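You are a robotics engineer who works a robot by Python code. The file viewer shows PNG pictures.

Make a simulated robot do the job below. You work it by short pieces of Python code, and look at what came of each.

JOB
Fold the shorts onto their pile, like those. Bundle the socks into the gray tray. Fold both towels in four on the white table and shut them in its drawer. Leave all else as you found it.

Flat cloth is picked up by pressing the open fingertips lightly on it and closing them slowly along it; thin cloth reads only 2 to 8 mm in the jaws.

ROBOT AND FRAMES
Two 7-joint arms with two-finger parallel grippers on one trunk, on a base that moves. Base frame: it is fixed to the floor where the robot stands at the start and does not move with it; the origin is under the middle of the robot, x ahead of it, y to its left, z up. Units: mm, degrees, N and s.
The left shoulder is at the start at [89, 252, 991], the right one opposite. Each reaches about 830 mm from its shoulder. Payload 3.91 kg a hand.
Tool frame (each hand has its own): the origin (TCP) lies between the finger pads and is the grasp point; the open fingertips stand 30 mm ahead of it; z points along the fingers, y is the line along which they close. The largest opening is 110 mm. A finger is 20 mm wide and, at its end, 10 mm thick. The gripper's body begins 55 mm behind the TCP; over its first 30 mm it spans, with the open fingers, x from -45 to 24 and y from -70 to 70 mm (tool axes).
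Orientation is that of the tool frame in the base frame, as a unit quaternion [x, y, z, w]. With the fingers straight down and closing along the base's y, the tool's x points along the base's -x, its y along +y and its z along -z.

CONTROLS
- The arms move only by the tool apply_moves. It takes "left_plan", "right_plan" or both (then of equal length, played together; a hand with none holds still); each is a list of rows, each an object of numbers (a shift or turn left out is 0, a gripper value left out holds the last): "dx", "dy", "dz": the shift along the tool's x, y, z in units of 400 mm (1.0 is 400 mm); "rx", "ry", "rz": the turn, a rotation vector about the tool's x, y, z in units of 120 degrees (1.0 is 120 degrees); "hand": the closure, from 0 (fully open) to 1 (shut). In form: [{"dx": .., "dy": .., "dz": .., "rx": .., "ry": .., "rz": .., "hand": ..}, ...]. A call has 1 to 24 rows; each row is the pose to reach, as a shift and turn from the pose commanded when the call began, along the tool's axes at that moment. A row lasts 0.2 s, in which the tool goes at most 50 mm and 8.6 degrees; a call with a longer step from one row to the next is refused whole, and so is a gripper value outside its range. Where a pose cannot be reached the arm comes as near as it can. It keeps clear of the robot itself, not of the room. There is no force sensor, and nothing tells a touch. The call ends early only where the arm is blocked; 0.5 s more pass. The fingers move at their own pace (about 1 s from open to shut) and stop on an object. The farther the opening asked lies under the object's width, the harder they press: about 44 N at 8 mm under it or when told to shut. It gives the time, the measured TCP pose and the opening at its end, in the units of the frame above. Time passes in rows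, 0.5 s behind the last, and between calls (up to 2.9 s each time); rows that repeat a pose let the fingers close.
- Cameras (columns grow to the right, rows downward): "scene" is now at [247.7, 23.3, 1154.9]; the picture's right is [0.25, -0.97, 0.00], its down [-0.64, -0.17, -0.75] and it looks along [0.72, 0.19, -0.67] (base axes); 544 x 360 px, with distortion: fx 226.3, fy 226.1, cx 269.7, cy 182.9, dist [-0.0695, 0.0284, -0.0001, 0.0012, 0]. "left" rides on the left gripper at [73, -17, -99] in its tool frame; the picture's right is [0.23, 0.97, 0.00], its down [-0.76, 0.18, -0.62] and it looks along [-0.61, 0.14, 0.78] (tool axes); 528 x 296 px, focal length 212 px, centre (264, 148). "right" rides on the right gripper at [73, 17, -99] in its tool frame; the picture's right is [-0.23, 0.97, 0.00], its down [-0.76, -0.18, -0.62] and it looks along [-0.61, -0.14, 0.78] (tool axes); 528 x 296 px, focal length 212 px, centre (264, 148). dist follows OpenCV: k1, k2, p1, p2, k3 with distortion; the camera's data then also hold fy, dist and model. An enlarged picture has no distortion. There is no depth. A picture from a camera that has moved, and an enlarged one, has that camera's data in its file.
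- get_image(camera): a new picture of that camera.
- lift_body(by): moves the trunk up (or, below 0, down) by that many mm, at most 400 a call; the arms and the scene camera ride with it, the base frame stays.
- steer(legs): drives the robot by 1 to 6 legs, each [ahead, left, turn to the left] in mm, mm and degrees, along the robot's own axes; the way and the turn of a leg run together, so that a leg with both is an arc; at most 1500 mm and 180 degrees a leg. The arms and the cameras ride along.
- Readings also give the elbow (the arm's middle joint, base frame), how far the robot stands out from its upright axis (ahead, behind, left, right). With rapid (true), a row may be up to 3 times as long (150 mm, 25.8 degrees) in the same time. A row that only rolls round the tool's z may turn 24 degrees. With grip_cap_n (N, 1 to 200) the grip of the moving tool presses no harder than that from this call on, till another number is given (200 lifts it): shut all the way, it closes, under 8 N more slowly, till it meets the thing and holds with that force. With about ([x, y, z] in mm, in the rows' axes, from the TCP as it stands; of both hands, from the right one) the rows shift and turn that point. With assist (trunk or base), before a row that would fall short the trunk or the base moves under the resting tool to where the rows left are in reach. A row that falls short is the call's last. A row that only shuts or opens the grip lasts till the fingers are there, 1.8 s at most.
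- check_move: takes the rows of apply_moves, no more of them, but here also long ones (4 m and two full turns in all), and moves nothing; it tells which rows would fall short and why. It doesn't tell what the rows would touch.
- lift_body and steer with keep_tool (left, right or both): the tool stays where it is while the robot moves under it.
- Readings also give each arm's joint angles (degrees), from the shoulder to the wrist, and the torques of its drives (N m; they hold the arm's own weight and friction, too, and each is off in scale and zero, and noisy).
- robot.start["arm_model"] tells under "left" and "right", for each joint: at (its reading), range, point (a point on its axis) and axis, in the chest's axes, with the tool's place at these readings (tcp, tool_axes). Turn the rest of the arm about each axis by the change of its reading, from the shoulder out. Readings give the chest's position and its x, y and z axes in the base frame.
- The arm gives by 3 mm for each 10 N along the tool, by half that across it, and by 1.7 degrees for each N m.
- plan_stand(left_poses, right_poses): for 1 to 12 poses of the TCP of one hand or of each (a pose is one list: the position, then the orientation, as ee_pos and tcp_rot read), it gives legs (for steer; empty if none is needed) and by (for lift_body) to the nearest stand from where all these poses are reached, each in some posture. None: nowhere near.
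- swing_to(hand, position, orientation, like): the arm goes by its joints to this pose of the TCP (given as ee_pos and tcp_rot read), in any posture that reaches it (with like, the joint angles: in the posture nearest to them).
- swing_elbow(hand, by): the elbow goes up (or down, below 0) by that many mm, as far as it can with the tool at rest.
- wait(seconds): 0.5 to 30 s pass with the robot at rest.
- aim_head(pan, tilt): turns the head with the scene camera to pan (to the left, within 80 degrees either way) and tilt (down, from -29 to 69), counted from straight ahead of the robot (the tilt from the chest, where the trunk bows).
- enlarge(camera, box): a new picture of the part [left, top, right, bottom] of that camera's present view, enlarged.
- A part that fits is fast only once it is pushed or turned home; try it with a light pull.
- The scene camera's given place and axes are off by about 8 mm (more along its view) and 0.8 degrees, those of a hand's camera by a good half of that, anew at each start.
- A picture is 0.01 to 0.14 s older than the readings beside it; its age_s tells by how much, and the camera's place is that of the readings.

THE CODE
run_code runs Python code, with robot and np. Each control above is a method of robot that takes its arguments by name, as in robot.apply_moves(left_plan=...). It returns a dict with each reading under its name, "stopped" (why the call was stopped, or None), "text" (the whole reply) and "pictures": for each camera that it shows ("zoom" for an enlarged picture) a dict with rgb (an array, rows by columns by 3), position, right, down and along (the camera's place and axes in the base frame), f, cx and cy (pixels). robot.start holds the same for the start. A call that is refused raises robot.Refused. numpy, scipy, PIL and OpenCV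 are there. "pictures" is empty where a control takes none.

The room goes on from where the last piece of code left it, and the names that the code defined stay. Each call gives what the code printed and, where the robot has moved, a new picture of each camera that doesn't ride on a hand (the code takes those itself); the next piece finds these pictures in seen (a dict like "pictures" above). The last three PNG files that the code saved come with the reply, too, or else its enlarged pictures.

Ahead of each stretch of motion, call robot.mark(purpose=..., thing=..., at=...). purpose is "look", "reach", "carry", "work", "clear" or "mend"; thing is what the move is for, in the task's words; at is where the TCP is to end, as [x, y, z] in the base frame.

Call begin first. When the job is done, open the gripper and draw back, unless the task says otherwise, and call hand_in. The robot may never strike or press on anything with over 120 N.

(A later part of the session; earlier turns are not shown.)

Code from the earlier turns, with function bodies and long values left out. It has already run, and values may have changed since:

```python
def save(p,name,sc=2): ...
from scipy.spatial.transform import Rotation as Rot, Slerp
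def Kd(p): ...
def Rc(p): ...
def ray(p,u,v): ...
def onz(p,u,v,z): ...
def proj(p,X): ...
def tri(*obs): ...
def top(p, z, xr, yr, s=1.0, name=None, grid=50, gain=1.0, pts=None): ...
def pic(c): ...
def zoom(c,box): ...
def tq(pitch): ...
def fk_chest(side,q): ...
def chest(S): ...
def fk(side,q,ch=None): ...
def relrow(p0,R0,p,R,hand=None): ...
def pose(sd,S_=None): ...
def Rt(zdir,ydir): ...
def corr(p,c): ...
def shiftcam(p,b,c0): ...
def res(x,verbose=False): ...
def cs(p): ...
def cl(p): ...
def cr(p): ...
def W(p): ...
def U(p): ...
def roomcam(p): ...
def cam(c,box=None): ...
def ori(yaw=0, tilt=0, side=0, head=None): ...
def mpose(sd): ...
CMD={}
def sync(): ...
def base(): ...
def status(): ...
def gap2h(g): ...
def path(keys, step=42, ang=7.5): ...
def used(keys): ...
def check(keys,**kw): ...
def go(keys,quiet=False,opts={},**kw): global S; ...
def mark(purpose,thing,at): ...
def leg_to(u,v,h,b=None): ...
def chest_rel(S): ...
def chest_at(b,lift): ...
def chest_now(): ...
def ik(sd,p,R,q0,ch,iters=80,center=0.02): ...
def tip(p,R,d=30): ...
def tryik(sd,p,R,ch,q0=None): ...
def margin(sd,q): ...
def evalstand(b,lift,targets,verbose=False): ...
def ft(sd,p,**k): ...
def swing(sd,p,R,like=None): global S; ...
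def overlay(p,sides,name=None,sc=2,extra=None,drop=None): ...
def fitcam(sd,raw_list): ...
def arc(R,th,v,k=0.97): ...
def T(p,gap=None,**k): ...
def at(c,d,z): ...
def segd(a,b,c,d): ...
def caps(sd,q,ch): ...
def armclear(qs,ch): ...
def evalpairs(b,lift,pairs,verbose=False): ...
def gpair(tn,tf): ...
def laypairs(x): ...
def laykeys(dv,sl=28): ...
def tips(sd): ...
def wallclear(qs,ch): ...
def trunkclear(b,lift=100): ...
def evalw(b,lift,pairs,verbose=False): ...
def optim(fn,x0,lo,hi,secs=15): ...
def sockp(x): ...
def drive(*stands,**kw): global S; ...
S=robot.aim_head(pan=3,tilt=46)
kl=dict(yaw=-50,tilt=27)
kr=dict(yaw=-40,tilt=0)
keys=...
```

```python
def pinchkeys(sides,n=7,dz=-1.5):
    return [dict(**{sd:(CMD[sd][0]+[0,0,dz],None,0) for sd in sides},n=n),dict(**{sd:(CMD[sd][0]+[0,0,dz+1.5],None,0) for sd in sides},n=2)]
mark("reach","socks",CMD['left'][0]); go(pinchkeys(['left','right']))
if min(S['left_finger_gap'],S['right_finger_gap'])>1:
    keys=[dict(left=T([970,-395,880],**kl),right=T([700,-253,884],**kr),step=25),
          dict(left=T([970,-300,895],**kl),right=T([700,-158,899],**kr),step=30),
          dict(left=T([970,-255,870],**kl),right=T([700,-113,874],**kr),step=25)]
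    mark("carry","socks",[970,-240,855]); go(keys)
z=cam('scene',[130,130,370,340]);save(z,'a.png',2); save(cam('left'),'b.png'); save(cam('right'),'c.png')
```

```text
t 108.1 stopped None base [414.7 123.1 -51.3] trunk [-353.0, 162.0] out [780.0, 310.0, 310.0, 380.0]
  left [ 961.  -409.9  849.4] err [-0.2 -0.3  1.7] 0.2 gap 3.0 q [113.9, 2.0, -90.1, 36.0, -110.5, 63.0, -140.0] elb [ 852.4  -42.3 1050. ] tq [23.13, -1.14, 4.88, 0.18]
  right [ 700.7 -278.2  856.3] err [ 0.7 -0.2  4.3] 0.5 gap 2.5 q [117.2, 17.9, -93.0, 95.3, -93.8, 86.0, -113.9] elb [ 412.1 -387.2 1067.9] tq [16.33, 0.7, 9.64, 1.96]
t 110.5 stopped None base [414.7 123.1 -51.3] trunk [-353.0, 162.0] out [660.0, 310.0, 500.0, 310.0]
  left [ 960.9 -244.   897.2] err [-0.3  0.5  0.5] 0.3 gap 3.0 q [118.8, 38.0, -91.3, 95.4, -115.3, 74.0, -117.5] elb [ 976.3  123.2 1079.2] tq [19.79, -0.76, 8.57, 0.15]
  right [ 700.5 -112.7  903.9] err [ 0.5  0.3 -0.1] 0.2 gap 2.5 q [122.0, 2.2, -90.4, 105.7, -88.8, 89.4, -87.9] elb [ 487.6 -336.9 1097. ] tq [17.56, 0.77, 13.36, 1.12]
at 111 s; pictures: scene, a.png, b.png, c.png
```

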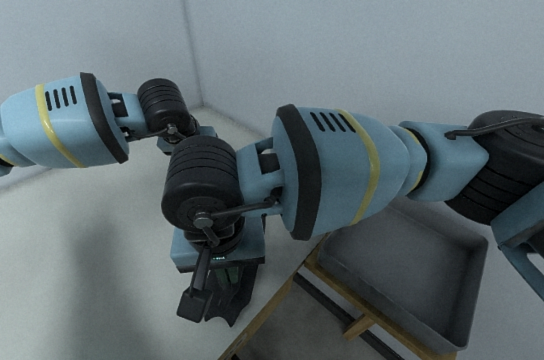

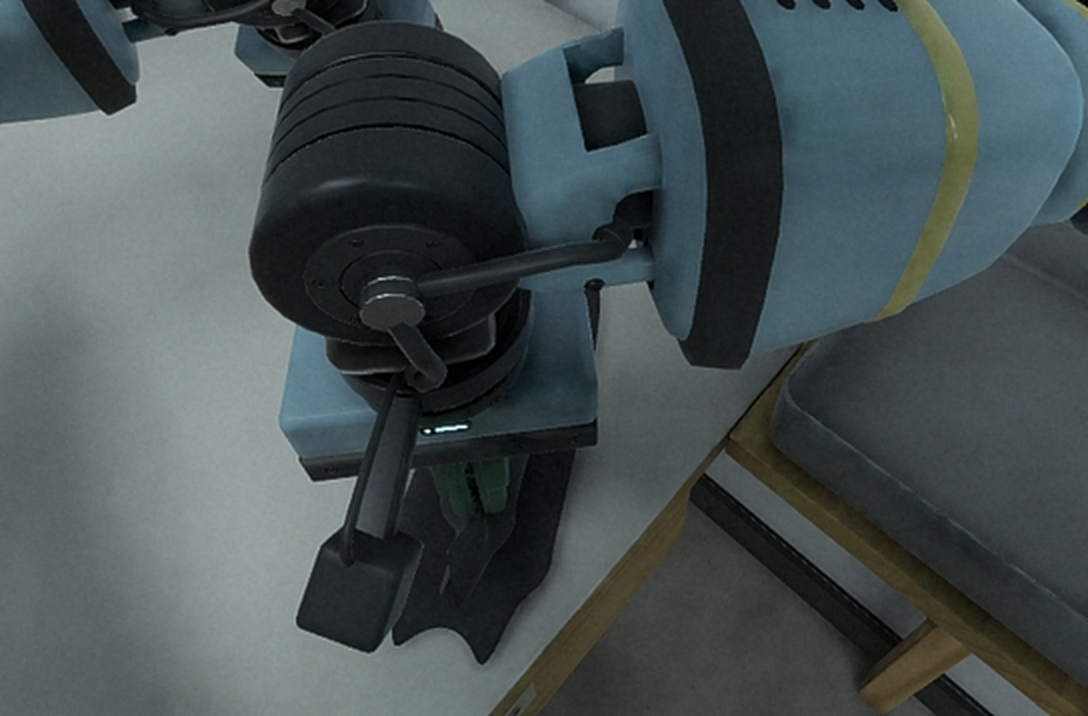

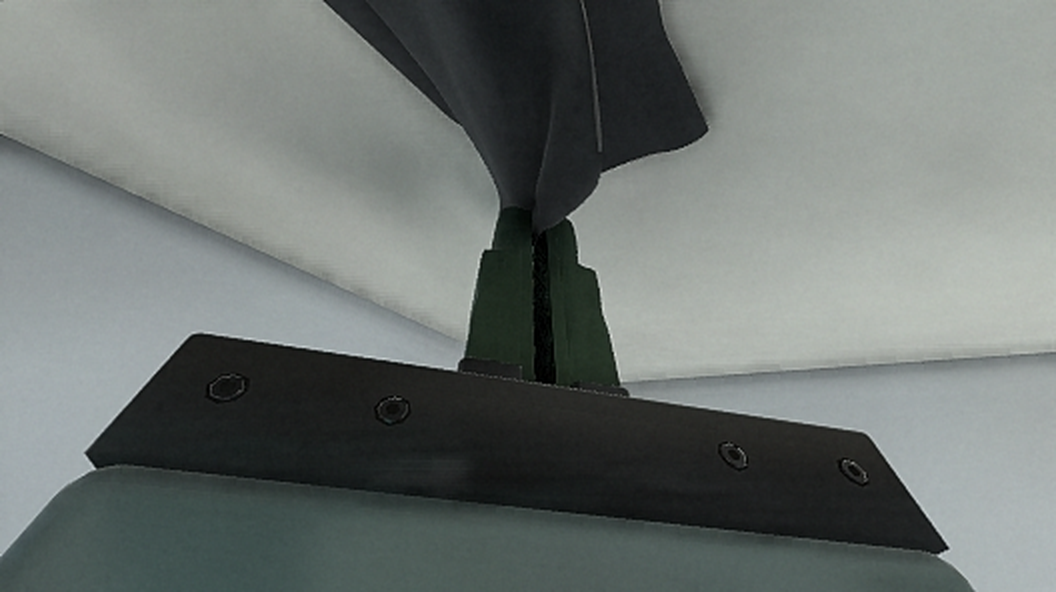

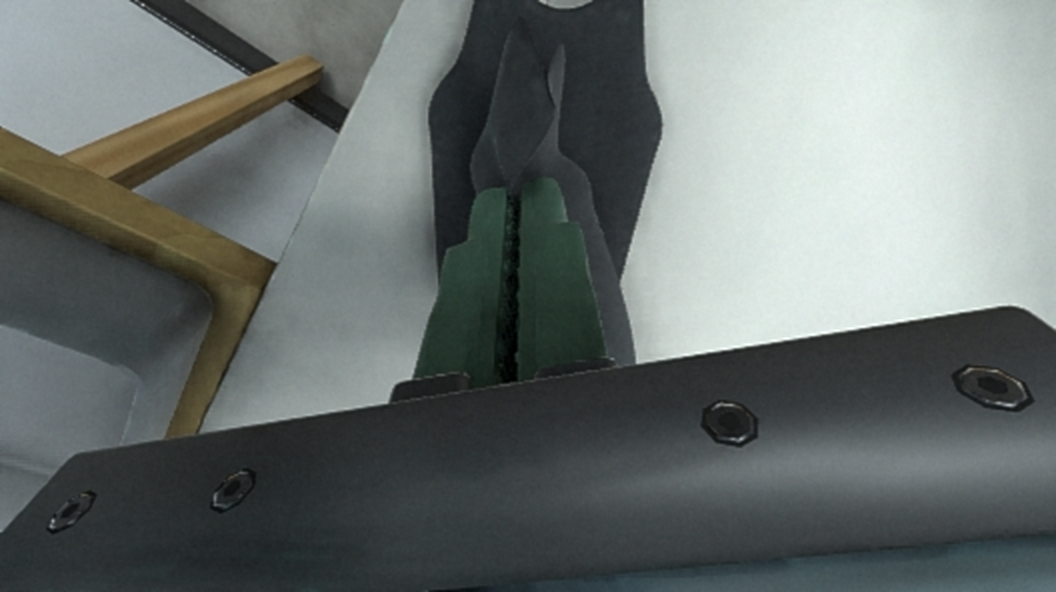

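```python
keys=[dict(left=T([970,-240,826],**kl),right=T([700,-98,829],**kr),step=15),
      dict(left=T([970,-240,825.5],gap=44,**kl),right=T([700,-98,828.5],gap=48,**kr),n=5),
      dict(left=T([968,-235,880],**kl),right=T([695,-105,890],**kr),n=2),
      dict(left=T([930,-150,960],gap=66,yaw=-45,tilt=10),right=T([560,-290,990],yaw=-45,tilt=5))]
if check(keys):
    mark("carry","socks",keys[0]['left'][0]); go(keys[:2]); mark("clear","socks",keys[-1]['left'][0]); go(keys[2:])
z=cam('scene',[130,130,370,340]);save(z,'a.png',2); top(z,823,(600,1080),(-400,50),1.6,'b.png',gain=2.2); save(cam('left'),'c.png')
```

```text
17 rows: every row is in reach
t 113.0 stopped None base [414.7 123.1 -51.3] trunk [-353.0, 162.0] out [640.0, 310.0, 510.0, 310.0]
  left [ 961.  -229.7  852.9] err [-0.3 -0.2  0.7] 0.2 gap 44.0 q [114.7, 39.9, -93.2, 97.4, -119.8, 70.8, -115.5] elb [ 978.7  133.7 1059.1] tq [19.39, -0.63, 8.85, 1.0]
  right [700.1 -98.6 859.1] err [ 0.1 -0.6  0.6] 0.2 gap 48.2 q [118.1, 0.3, -94.7, 105.4, -93.8, 86.2, -85.9] elb [ 495.7 -328.9 1072.1] tq [16.52, -0.41, 12.79, 1.88]
t 115.2 stopped None base [414.7 123.1 -51.3] trunk [-353.0, 162.0] out [570.0, 300.0, 540.0, 510.0]
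  left [ 926.4 -146.1  990.1] err [0.1 0.2 0.6] 0.3 gap 66.2 q [128.7, 46.0, -85.5, 105.5, -91.1, 94.3, -114.6] elb [ 986.   170.2 1128.1] tq [17.5, -1.63, 8.52, -0.6]
  right [ 558.6 -287.7 1020.2] err [0.4 0.4 0.3] 0.2 gap 48.2 q [131.4, 40.8, -79.2, 123.0, -78.2, 99.3, -102.7] elb [ 279.3 -416.2 1146. ] tq [17.07, 0.67, 11.82, 0.28]
at 115 s; pictures: scene, a.png, b.png, c.png
```

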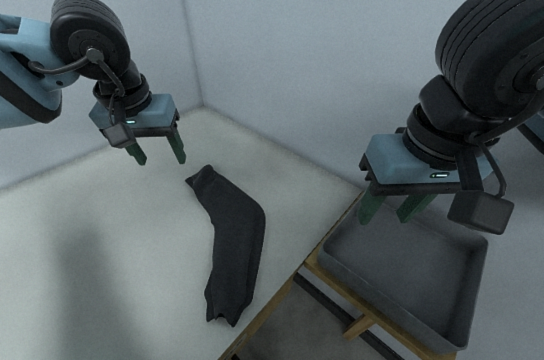

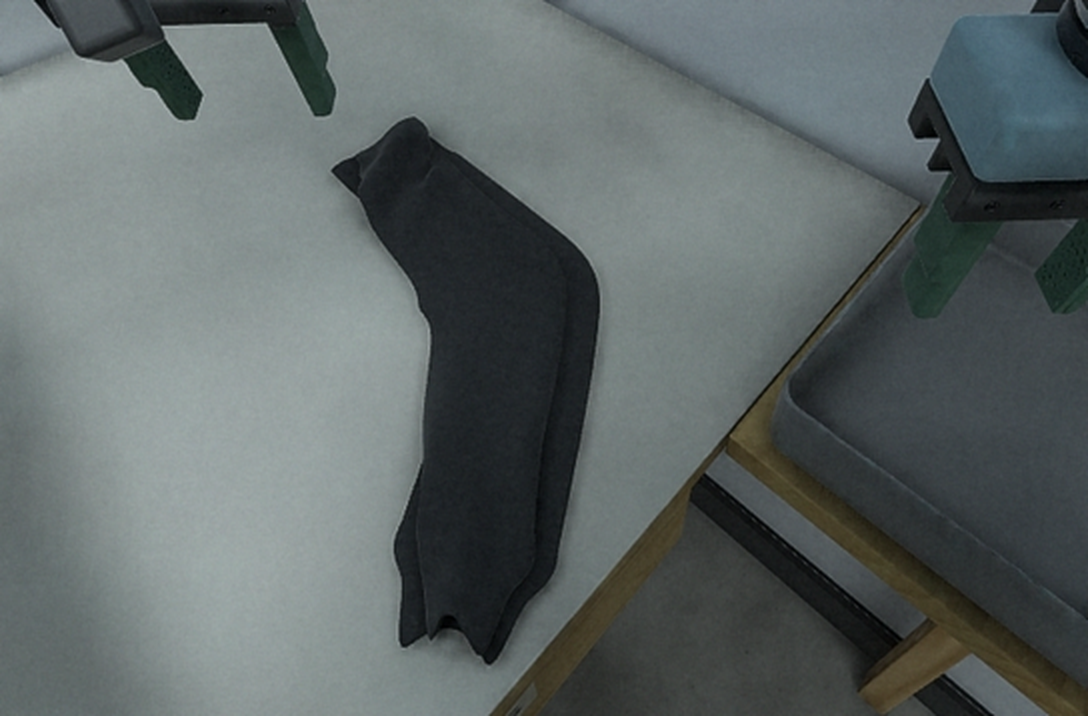

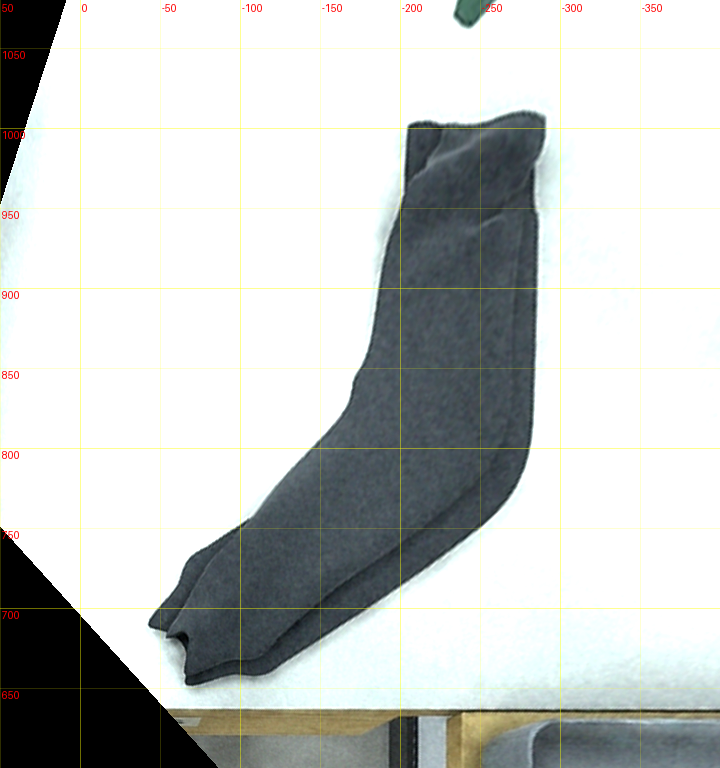

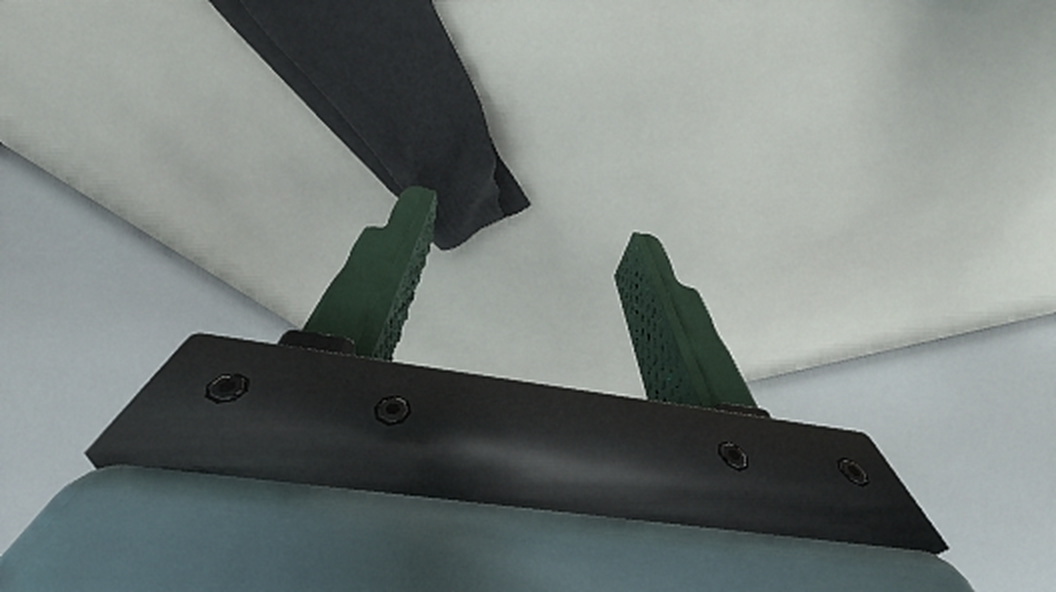

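```python
mark("reach","socks",[803,-210,858])
drive((418,150,-51))
kr=dict(yaw=-117,tilt=0)
keys=[dict(left=T([930,90,1010],yaw=-45,tilt=10),right=T([790,-212,900],gap=56,**kr)),
      dict(right=T([803,-211,850],**kr)),dict(right=T([803,-211,825],**kr),n=3)]
if check(keys+[dict(right=T([760,-211,1080],yaw=-100,tilt=10))]):
    go(keys); save(cam('right'),'c.png')
```

```text
t 116.4 stopped None base [420.6 154.8 -51. ] trunk [-353.0, 161.0] out [570.0, 310.0, 540.0, 510.0]
  left [ 931.2 -115.3  990.1] err [0. 0. 0.] 0.0 gap 66.2 q [128.7, 46.0, -85.6, 105.4, -91.1, 94.3, -114.6] elb [ 988.8  201.1 1127.9] tq [17.58, -1.19, 8.4, -0.21]
  right [ 564.1 -259.3 1020.7] err [0. 0. 0.] 0.0 gap 48.2 q [131.4, 40.9, -79.1, 123.0, -78.1, 99.3, -102.7] elb [ 285.7 -389.8 1145.9] tq [17.03, -0.56, 11.32, -0.87]
22 rows: every row is in reach
t 119.8 stopped None base [420.6 154.9 -51. ] trunk [-353.0, 161.0] out [580.0, 310.0, 640.0, 310.0]
  left [ 925.6   93.1 1039.1] err [-0.7 -0.6 -0.4] 0.1 gap 66.2 q [136.1, 80.4, -77.0, 132.9, -76.9, 103.7, -120.2] elb [ 962.9  398.6 1117.9] tq [8.06, -3.19, 6.65, -1.36]
  right [ 803.1 -211.1  858.5] err [ 0.1 -0.1  3.5] 0.3 gap 56.2 q [118.3, -0.9, -94.2, 71.5, -90.8, 85.0, -41.3] elb [ 506.7 -296.  1074. ] tq [18.23, -1.08, 8.85, 1.63]
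at 120 s; pictures: scene, c.png
```

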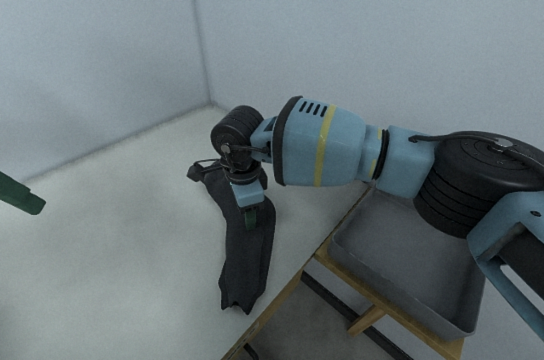

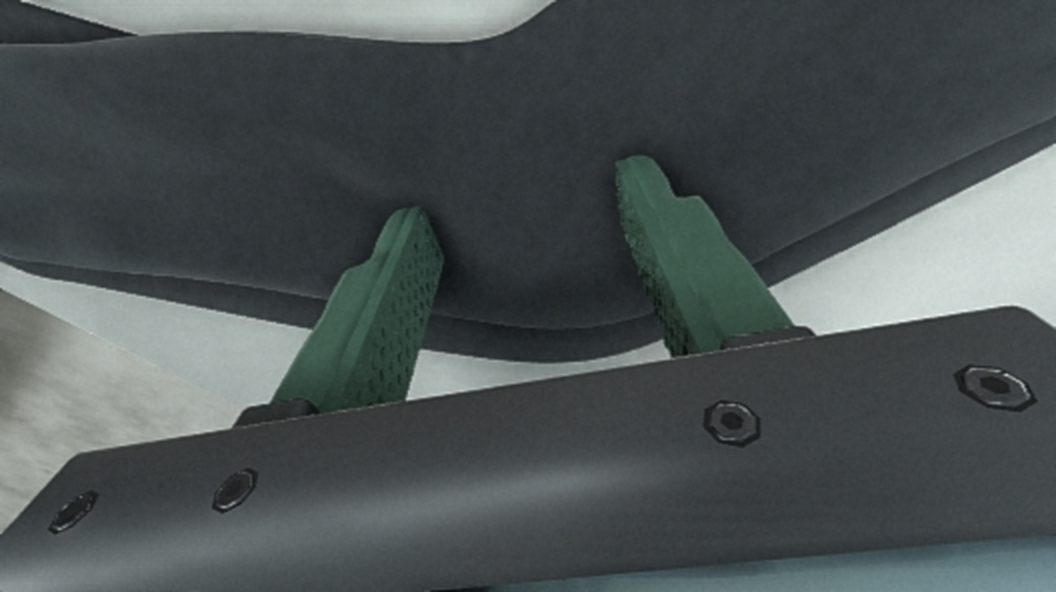

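```python
mark("reach","socks",CMD['right'][0]); go(pinchkeys(['right'],n=9,dz=-1))
if S['right_finger_gap']>4:
    keys=[dict(right=T([795,-215,930],yaw=-115,tilt=8),step=30),dict(right=T([740,-240,1075],yaw=-100,tilt=22),step=35),
          dict(right=T([600,-340,1095],yaw=-90,tilt=22),step=30)]
    if check(keys):
        mark("carry","socks",keys[-1]['right'][0]); go(keys)
save(cam('scene'),'a.png'); save(cam('right'),'c.png');save(cam('left'),'b.png')
```

```text
t 127.5 stopped None base [420.6 154.9 -51. ] trunk [-353.0, 161.0] out [580.0, 310.0, 640.0, 310.0]
  left [ 925.8   93.1 1039.1] err [-0.5 -0.6 -0.4] 0.1 gap 66.2 q [136.1, 80.4, -77.0, 132.9, -76.9, 103.7, -120.2] elb [ 962.9  398.6 1117.9] tq [8.67, -3.34, 6.76, -1.71]
  right [ 803.6 -211.2  858.4] err [ 0.6 -0.2  2.9] 0.3 gap 7.2 q [118.2, -1.0, -94.1, 71.2, -90.7, 85.2, -41.6] elb [ 507.5 -296.  1073. ] tq [17.38, -0.9, 8.7, 0.96]
15 rows: every row is in reach
t 131.0 stopped None base [420.6 154.9 -51. ] trunk [-353.0, 161.0] out [530.0, 300.0, 640.0, 470.0]
  left [ 926.3   92.9 1039.4] err [ 0.  -0.8 -0.1] 0.2 gap 66.2 q [136.0, 80.4, -77.1, 132.9, -77.0, 103.6, -120.3] elb [ 962.8  399.6 1119.1] tq [9.13, -3.5, 6.73, -1.77]
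  right [ 599.8 -329.  1122.2] err [-0.2 -0.3 -0.6] 0.4 gap 7.0 q [152.1, 32.5, -91.9, 105.3, -81.1, 105.2, -70.6] elb [ 311.  -354.5 1245. ] tq [17.9, -0.35, 11.25, -0.83]
at 132 s; pictures: scene, a.png, c.png, b.png
```

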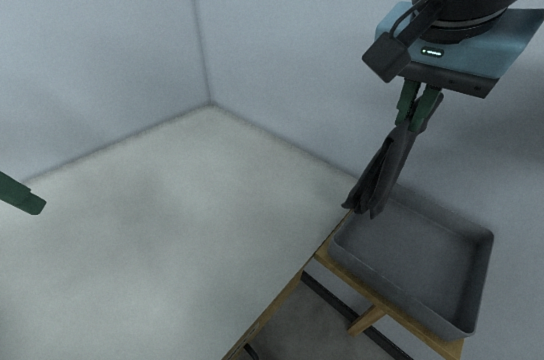

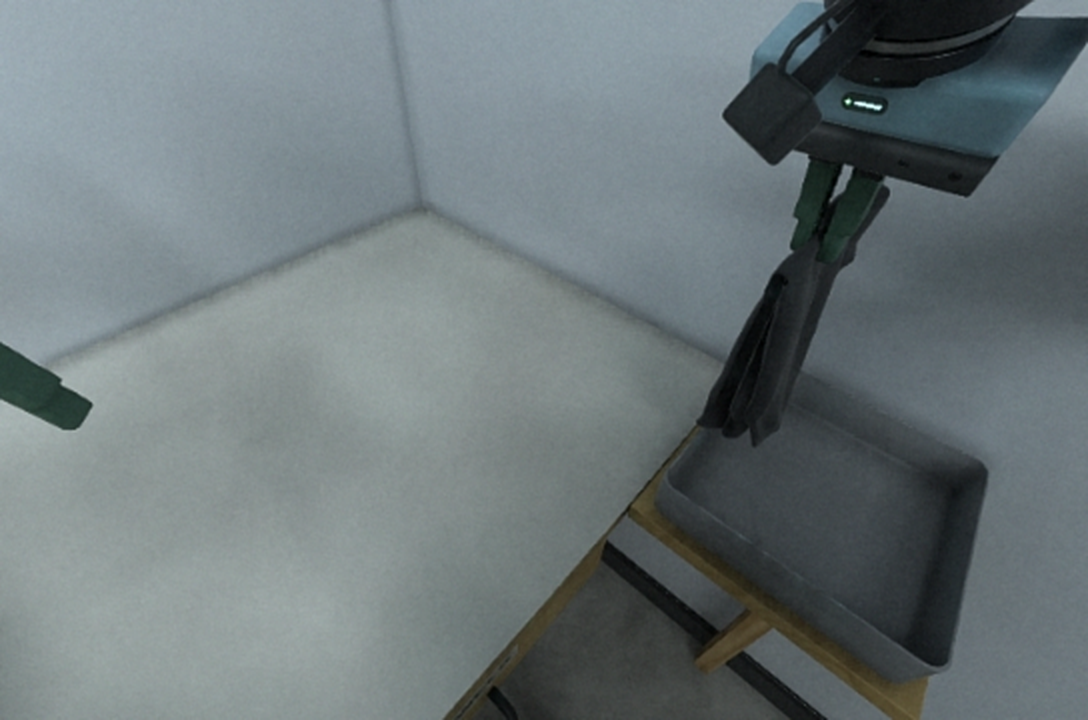

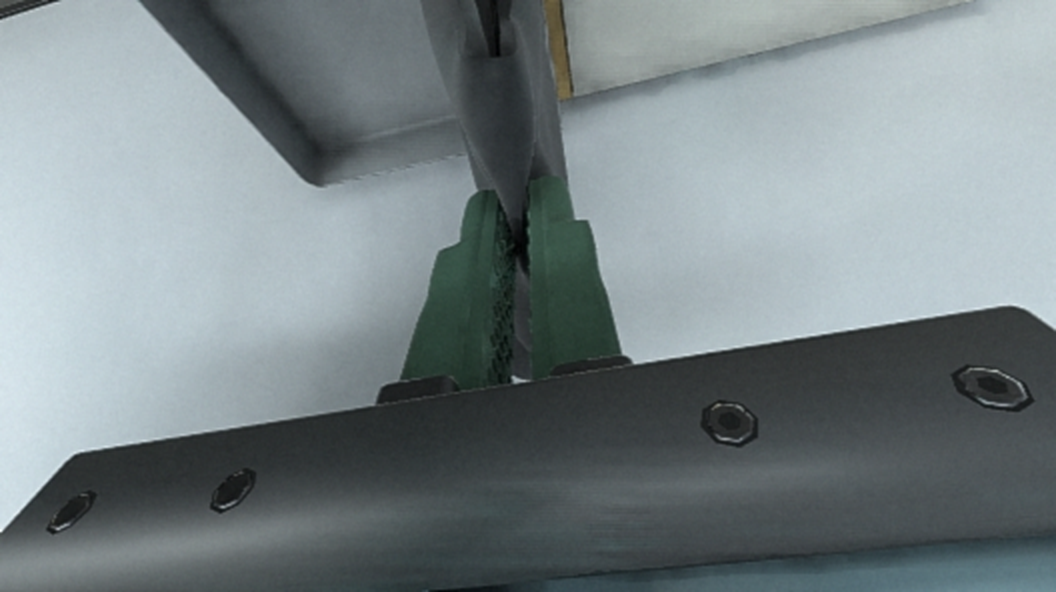

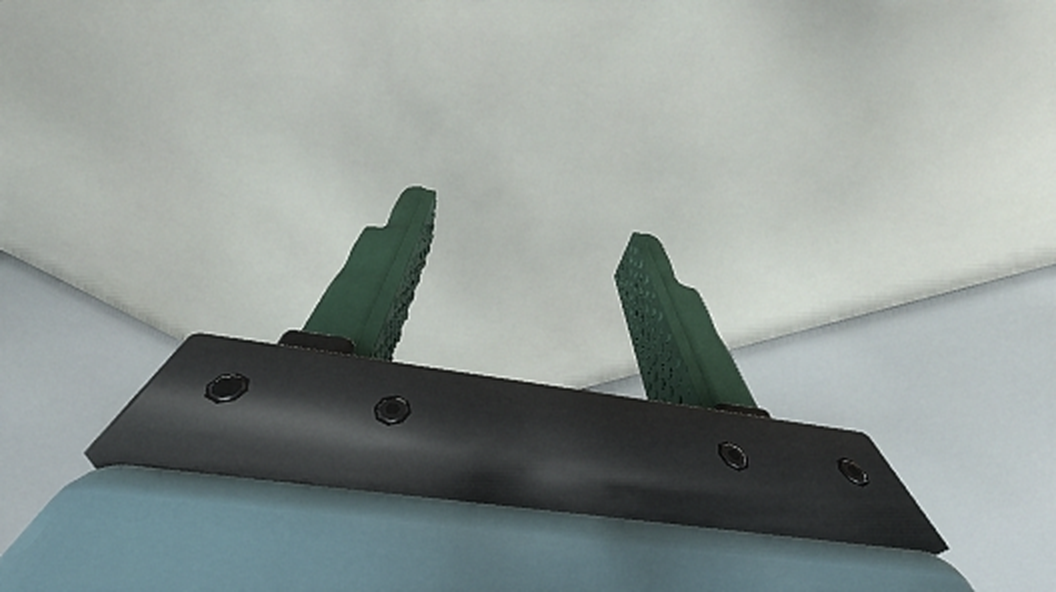

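```python
s=cam('scene')
print('rim',[onz(s,u/2,v/2,866)[:2] for u,v in [(666,482),(990,468),(950,672)]])
print('ends',[onz(s,u/2,v/2,zz) for u,v in [(755,446),(699,424)] for zz in (900,915)])
keys=[dict(right=T([562,-365,1040],yaw=-90,tilt=22),step=25),dict(right=T([540,-368,1003],yaw=-90,tilt=22),step=20),
      dict(right=T([495,-368,972],yaw=-90,tilt=20),step=20),dict(right=T([450,-368,930],yaw=-90,tilt=18),step=20)]
k2=[dict(right=T([475,-368,900],yaw=-90,tilt=15,side=-10),step=20),dict(right=T([525,-368,855],yaw=-90,tilt=10,side=-30),step=20)]
print(evalw(base(),100,[[('right',)+k_['right'][:2]] for k_ in keys+k2],True))
if check(keys+k2):
    mark("work","socks",keys[-1]['right'][0]); go(keys)
    save(cam('scene',[310,160,520,355]),'a.png',2); save(cam('right'),'c.png')
```

```text
rim [array([ 614.7, -258.4]), array([ 378.6, -493. ]), array([ 377.7, -263. ])]
ends [array([ 567.7, -324.9,  900. ]), array([ 567.3, -311.3,  915. ]), array([ 619.3, -312.3,  900. ]), array([ 616.6, -299.2,  915. ])]
trunk 46.29646809093151
   right [ 562.  -353.8 1067.8] err 0.0 0.0 q [147.  41. -93. 114. -87. 103. -71.] elb [ 270. -374. 1204.] m 12
   clear 999 wall 38
   right [ 540.  -356.8 1030.8] err 0.0 0.0 q [144.  46. -94. 121. -91. 101. -69.] elb [ 247. -380. 1182.] m 14
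   clear 999 wall 32
   right [ 495.  -357.7 1000.2] err 0.0 0.0 q [139.  55. -93. 128. -93. 101. -70.] elb [ 200. -381. 1153.] m 14
   clear 999 wall 31
   right [ 450.  -358.7  958.5] err 0.0 0.0 q [132.  65. -91. 135. -98.  99. -73.] elb [ 150. -371. 1117.] m 9
   clear 999 wall 41
   right [ 480.2 -360.4  928.5] err 0.0 0.0 q [ 133.   53. -100.  125.  -95.  100.  -69.] elb [ 215. -388. 1129.] m 15
   clear 999 wall 24
   right [ 540.  -363.5  880.6] err 0.0 0.0 q [ 133.   30. -114.  100.  -83.  102.  -72.] elb [ 346. -383. 1140.] m 13
   clear 999 wall 29
9.31405732074278
20 rows: every row is in reach
t 136.8 stopped None base [420.6 154.9 -51. ] trunk [-353.0, 161.0] out [460.0, 300.0, 640.0, 600.0]
  left [ 926.4   93.  1039.4] err [ 0.1 -0.7 -0.1] 0.2 gap 66.2 q [136.1, 80.4, -77.0, 132.8, -76.9, 103.7, -120.3] elb [ 962.8  398.5 1117.9] tq [8.64, -3.56, 6.78, -1.4]
  right [ 450.2 -359.6  957.7] err [ 0.2 -0.9 -0.8] 0.2 gap 7.0 q [140.9, 64.4, -102.4, 134.4, -96.6, 93.9, -72.6] elb [ 149.4 -367.9 1142.1] tq [13.12, -3.25, 11.34, 1.23]
at 137 s; pictures: scene, a.png, c.png
```

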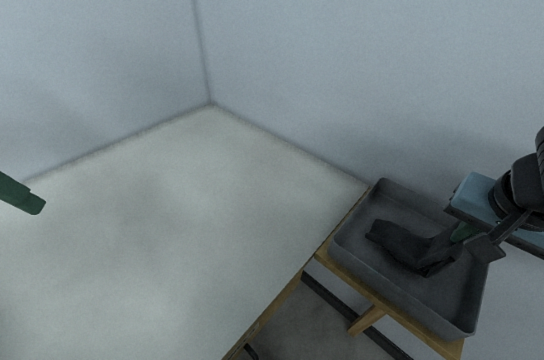

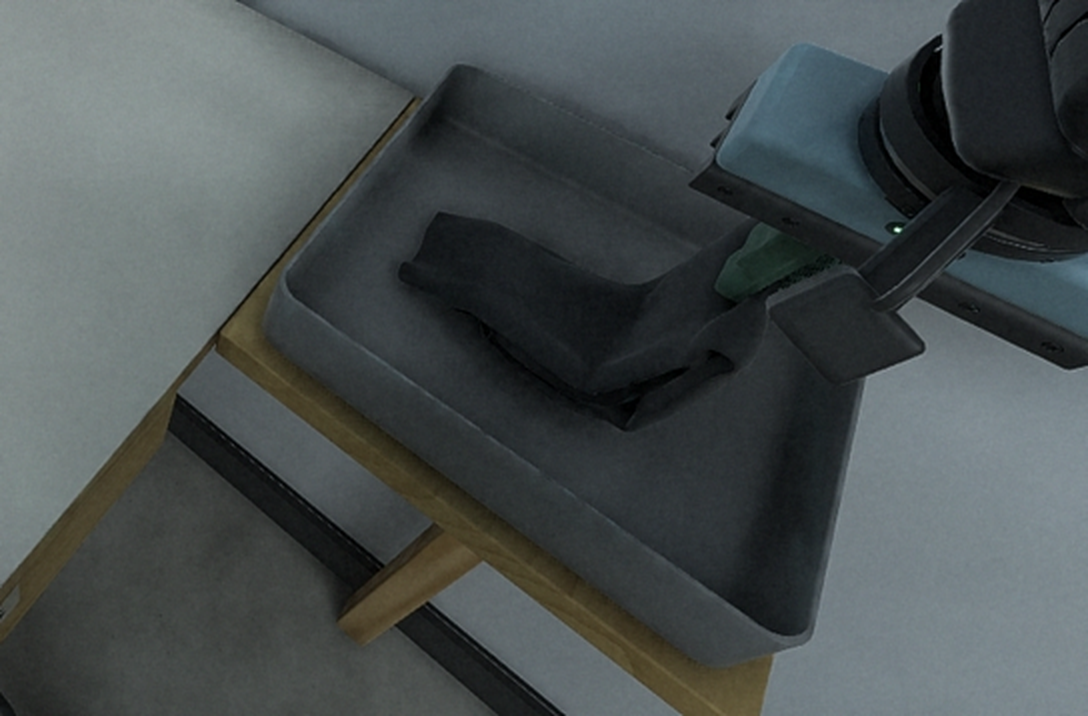

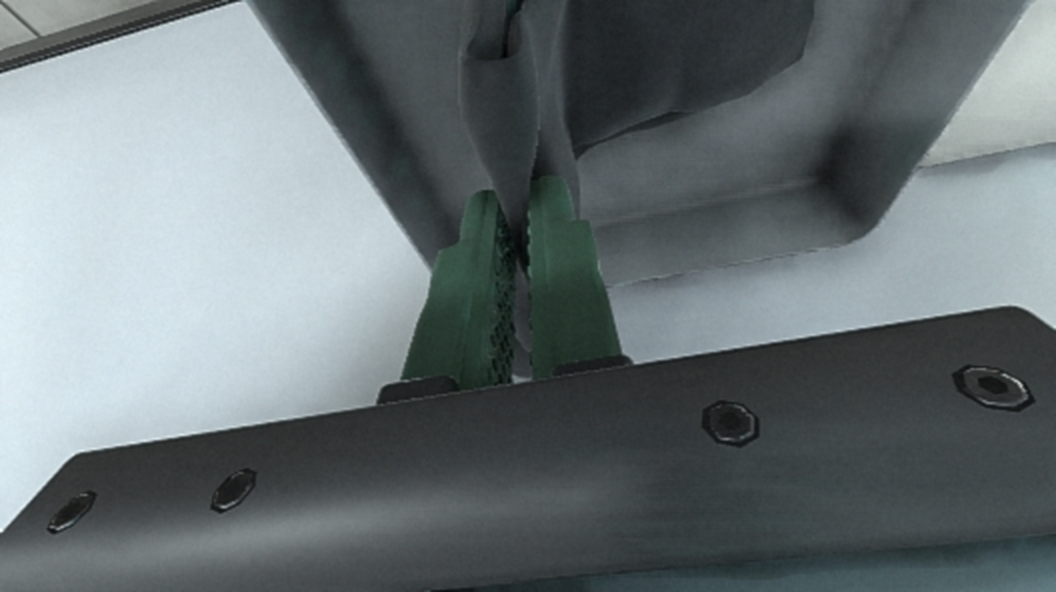

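```python
k2=[dict(right=T([485,-366,915],yaw=-90,tilt=15,side=-10),step=20),dict(right=T([522,-365,885],yaw=-90,tilt=12,side=-25),step=20),dict(right=T([543,-365,858],yaw=-90,tilt=10,side=-36),step=20)]
if check(k2):
    mark("work","socks",k2[-1]['right'][0]); go(k2)
    save(cam('scene',[310,160,520,355]),'a.png',2); save(cam('right'),'c.png')
```

```text
8 rows: every row is in reach
t 139.1 stopped None base [420.6 154.9 -51. ] trunk [-353.0, 161.0] out [590.0, 300.0, 640.0, 430.0]
  left [ 926.3   92.8 1039.3] err [-0.  -0.9 -0.2] 0.2 gap 66.2 q [135.8, 80.5, -77.3, 133.0, -77.2, 103.4, -120.3] elb [ 962.9  399.7 1120. ] tq [9.08, -2.65, 6.9, -1.72]
  right [ 560.5 -361.1  881.2] err [-0.2 -0.3 -0.7] 0.3 gap 7.0 q [132.7, 22.7, -117.6, 91.5, -78.8, 104.6, -74.2] elb [ 386.9 -368.9 1145. ] tq [20.79, -0.46, 11.32, -0.25]
at 139 s; pictures: scene, a.png, c.png
```

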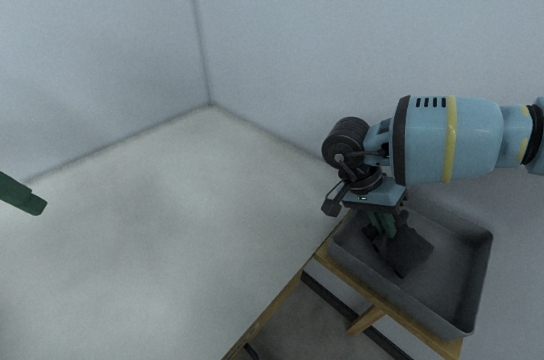

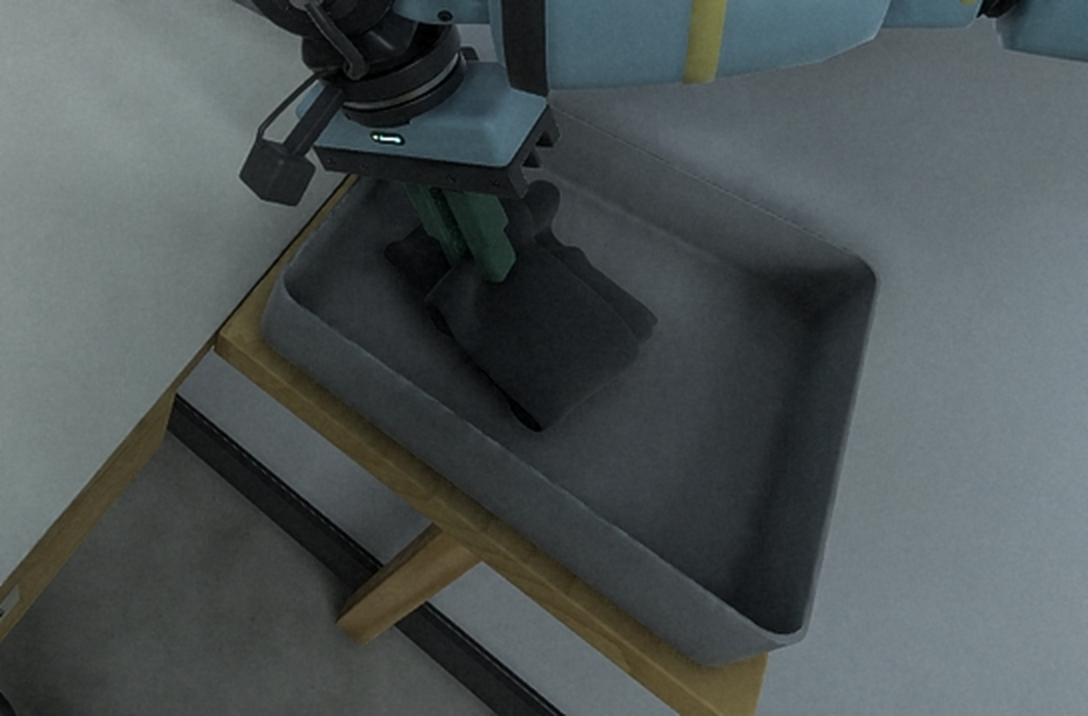

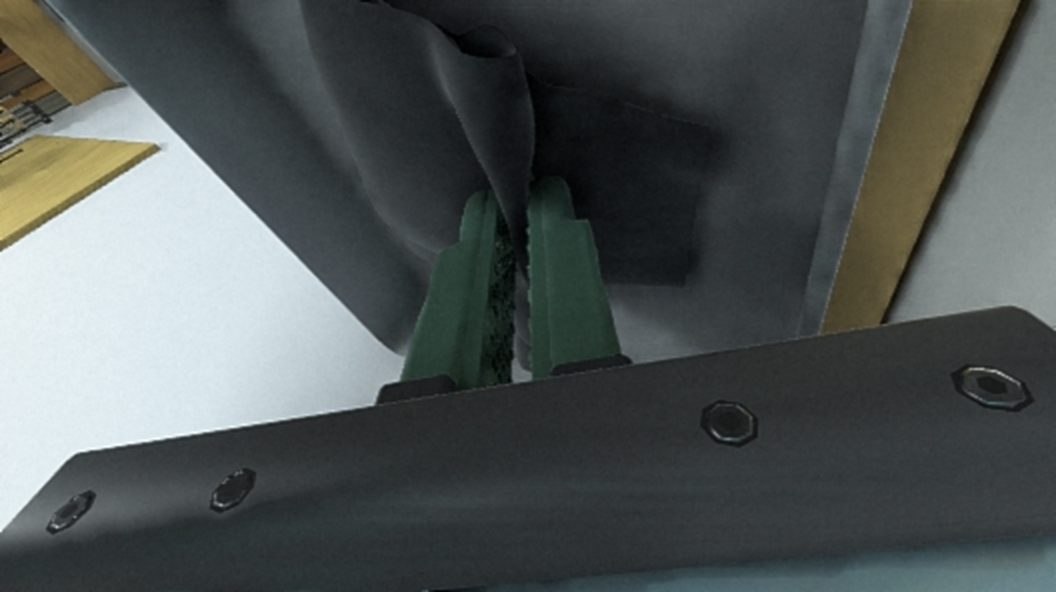

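```python
k2=[dict(right=T([552,-365,851],yaw=-90,tilt=10,side=-38),n=2),dict(right=T([556,-365,857],yaw=-90,tilt=10,side=-38,gap=24),n=3),
    dict(right=T([592,-362,895],yaw=-90,tilt=10,side=-35),n=2),dict(right=T([700,-230,1020],yaw=-55,tilt=12,gap=44))]
if check(k2):
    mark("clear","socks",k2[-1]['right'][0]); go(k2)
    z=cam('scene',[330,180,490,320]); z['rgb']=np.clip(z['rgb']*2.0,0,255).astype(np.uint8); save(z,'a.png',2); top(z,835,(360,650),(-520,-230),2.5,'b.png')
```

```text
15 rows: every row is in reach
t 142.8 stopped None base [420.6 154.9 -51. ] trunk [-353.0, 161.0] out [500.0, 300.0, 640.0, 380.0]
  left [ 926.5   92.8 1039.3] err [ 0.2 -0.9 -0.2] 0.2 gap 66.2 q [138.2, 80.4, -79.3, 132.8, -76.8, 103.3, -120.4] elb [ 961.8  399.9 1120. ] tq [8.76, -3.7, 6.8, -1.6]
  right [ 696.5 -225.3 1049.2] err [ 0.1 -0.4 -0.1] 0.3 gap 44.2 q [146.9, 17.5, -94.7, 102.4, -77.0, 87.8, -92.1] elb [ 400.3 -334.3 1232. ] tq [17.64, 1.69, 11.7, -0.76]
at 143 s; pictures: scene, a.png, b.png
```

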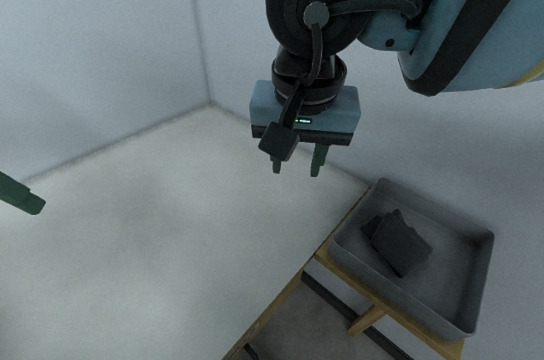

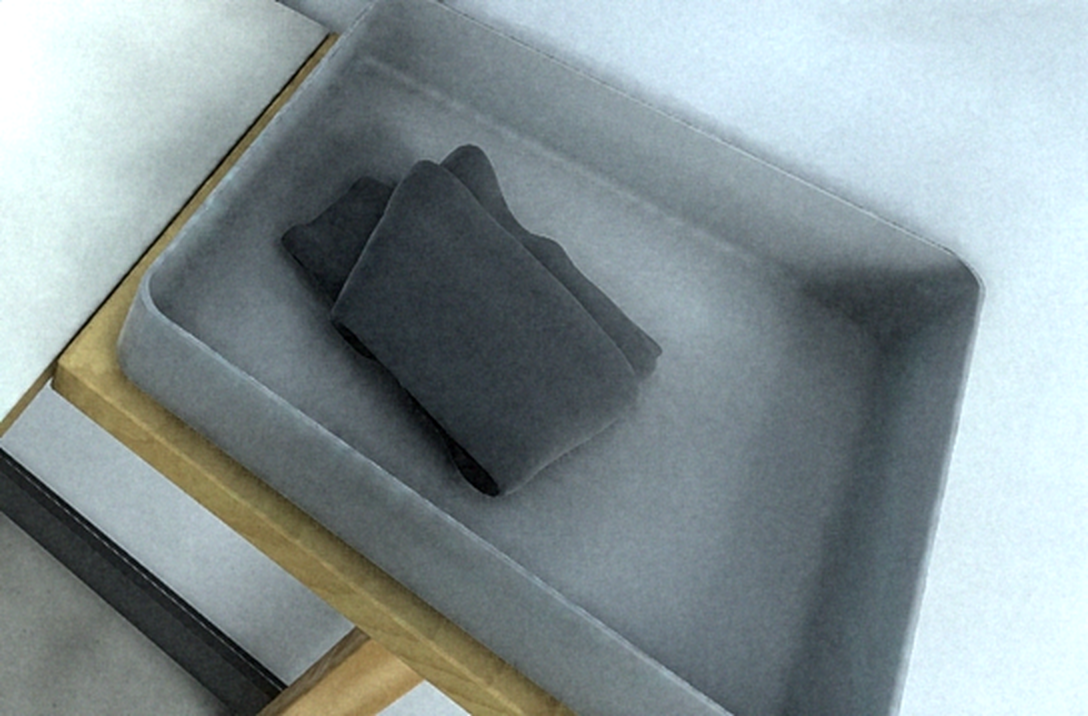

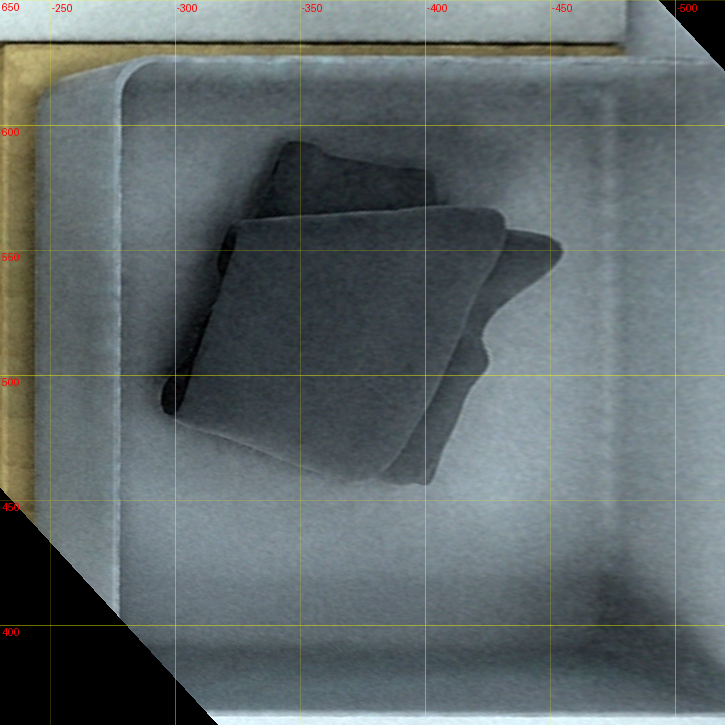

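```python
mark("reach","towels",[900,500,1050])
drive((400,430,10))
def rel(p,b=None):
    b=base() if b is None else b
    return Rot.from_euler('z',b[2],degrees=True).as_matrix()@np.array(p,float)+np.array([b[0],b[1],0])
h=base()[2]
k=[dict(left=T(rel([470,230,960]),yaw=h,tilt=15,gap=60),right=T(rel([470,-260,960]),yaw=h,tilt=15,gap=60))]
if check(k): go(k)
mark("look","towels",CMD['left'][0])
S=robot.aim_head(pan=60,tilt=22)
s=cam('scene'); save(s,'a.png')
```

```text
t 146.2 stopped None base [400.1 432.7   9.4] trunk [-353.0, 161.0] out [500.0, 300.0, 640.0, 380.0]
  left [ 705.   840.9 1039.2] err [0. 0. 0.] 0.0 gap 66.2 q [138.2, 80.4, -79.3, 132.8, -76.8, 103.3, -120.3] elb [ 456.4 1024.  1120.1] tq [8.68, -3.91, 6.71, -1.78]
  right [ 867.5  483.5 1049.1] err [0. 0. 0.] 0.0 gap 44.2 q [146.9, 17.6, -94.7, 102.4, -77.0, 87.8, -92.0] elb [ 814.9  171.8 1232. ] tq [18.6, 1.56, 12.0, -1.12]
6 rows: every row is in reach
t 148.0 stopped None base [400.  432.8   9.4] trunk [-353.0, 161.0] out [490.0, 300.0, 580.0, 590.0]
  left [818.1 736.  988.9] err [-0.5  0.9 -0.1] 0.2 gap 60.2 q [130.4, 55.3, -85.5, 124.8, -92.2, 91.8, -110.6] elb [ 596.8  979.5 1128.1] tq [14.19, -1.81, 7.89, -0.74]
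  right [898.1 251.8 988.8] err [-0.5  0.2 -0.2] 0.1 gap 60.2 q [143.2, 59.6, -100.6, 124.9, -88.9, 84.5, -115.0] elb [ 736.1  -44.  1159.1] tq [14.87, -3.09, 12.27, -0.18]
at 150 s; pictures: scene, a.png
```

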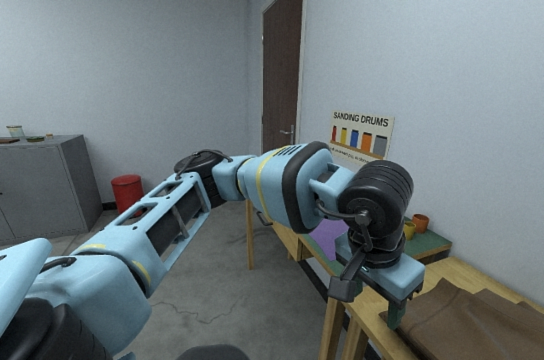

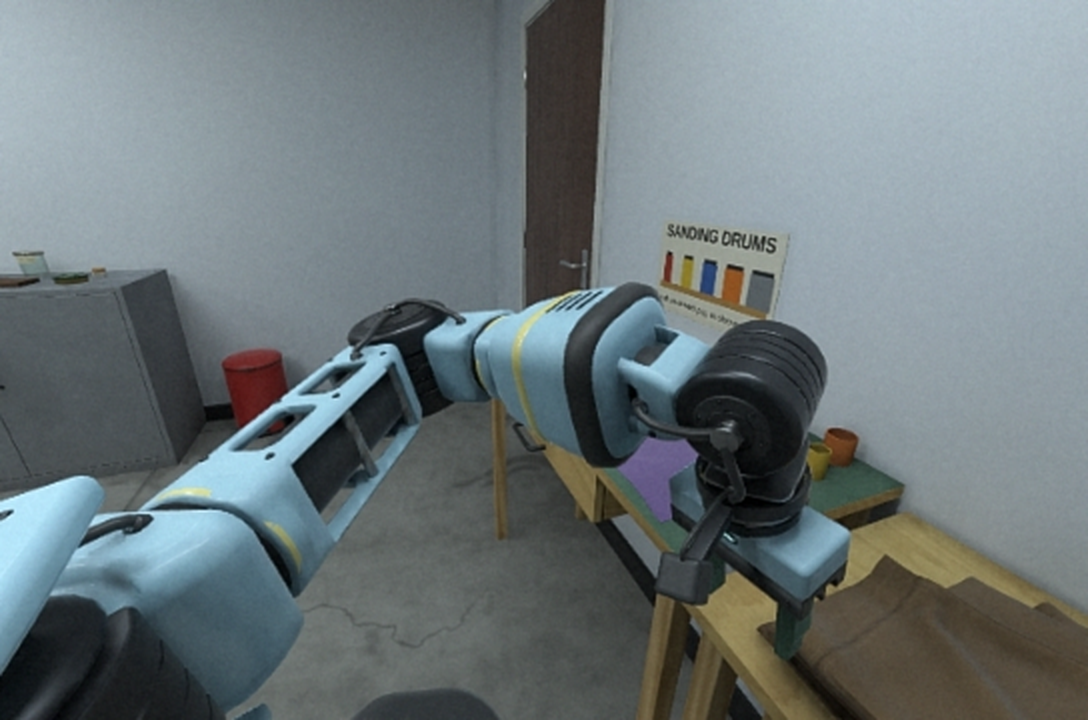

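```python
mark("reach","towels",[1000,1700,1100])
S=robot.lift_body(by=130); sync()
drive((540,1600,0))
S=robot.aim_head(pan=0,tilt=52)
print(chest_rel(S))
s=cam('scene'); save(s,'a.png'); save(cam('left'),'b.png');save(cam('right'),'c.png')
```

```text
t 162.1 stopped None base [ 536.5 1594.1    0.8] trunk [-484.0, 30.0] out [490.0, 280.0, 560.0, 580.0]
  left [ 995.2 1831.8 1119.1] err [0. 0. 0.] 0.0 gap 60.2 q [97.3, 49.6, -68.2, 115.8, -100.8, 100.0, -117.3] elb [ 794.9 2085.  1212.9] tq [16.33, 0.01, 8.2, 0.45]
  right [1001.8 1341.7 1118.9] err [0. 0. 0.] 0.0 gap 60.2 q [99.4, 54.3, -70.9, 116.0, -99.3, 97.3, -120.9] elb [ 789.2 1092.  1221.9] tq [16.9, 0.99, 11.79, 1.08]
(array([   8.9,   -0.2, 1235.8]), np.float64(14.365566392589269))
at 164 s; pictures: scene, a.png, b.png, c.png
```

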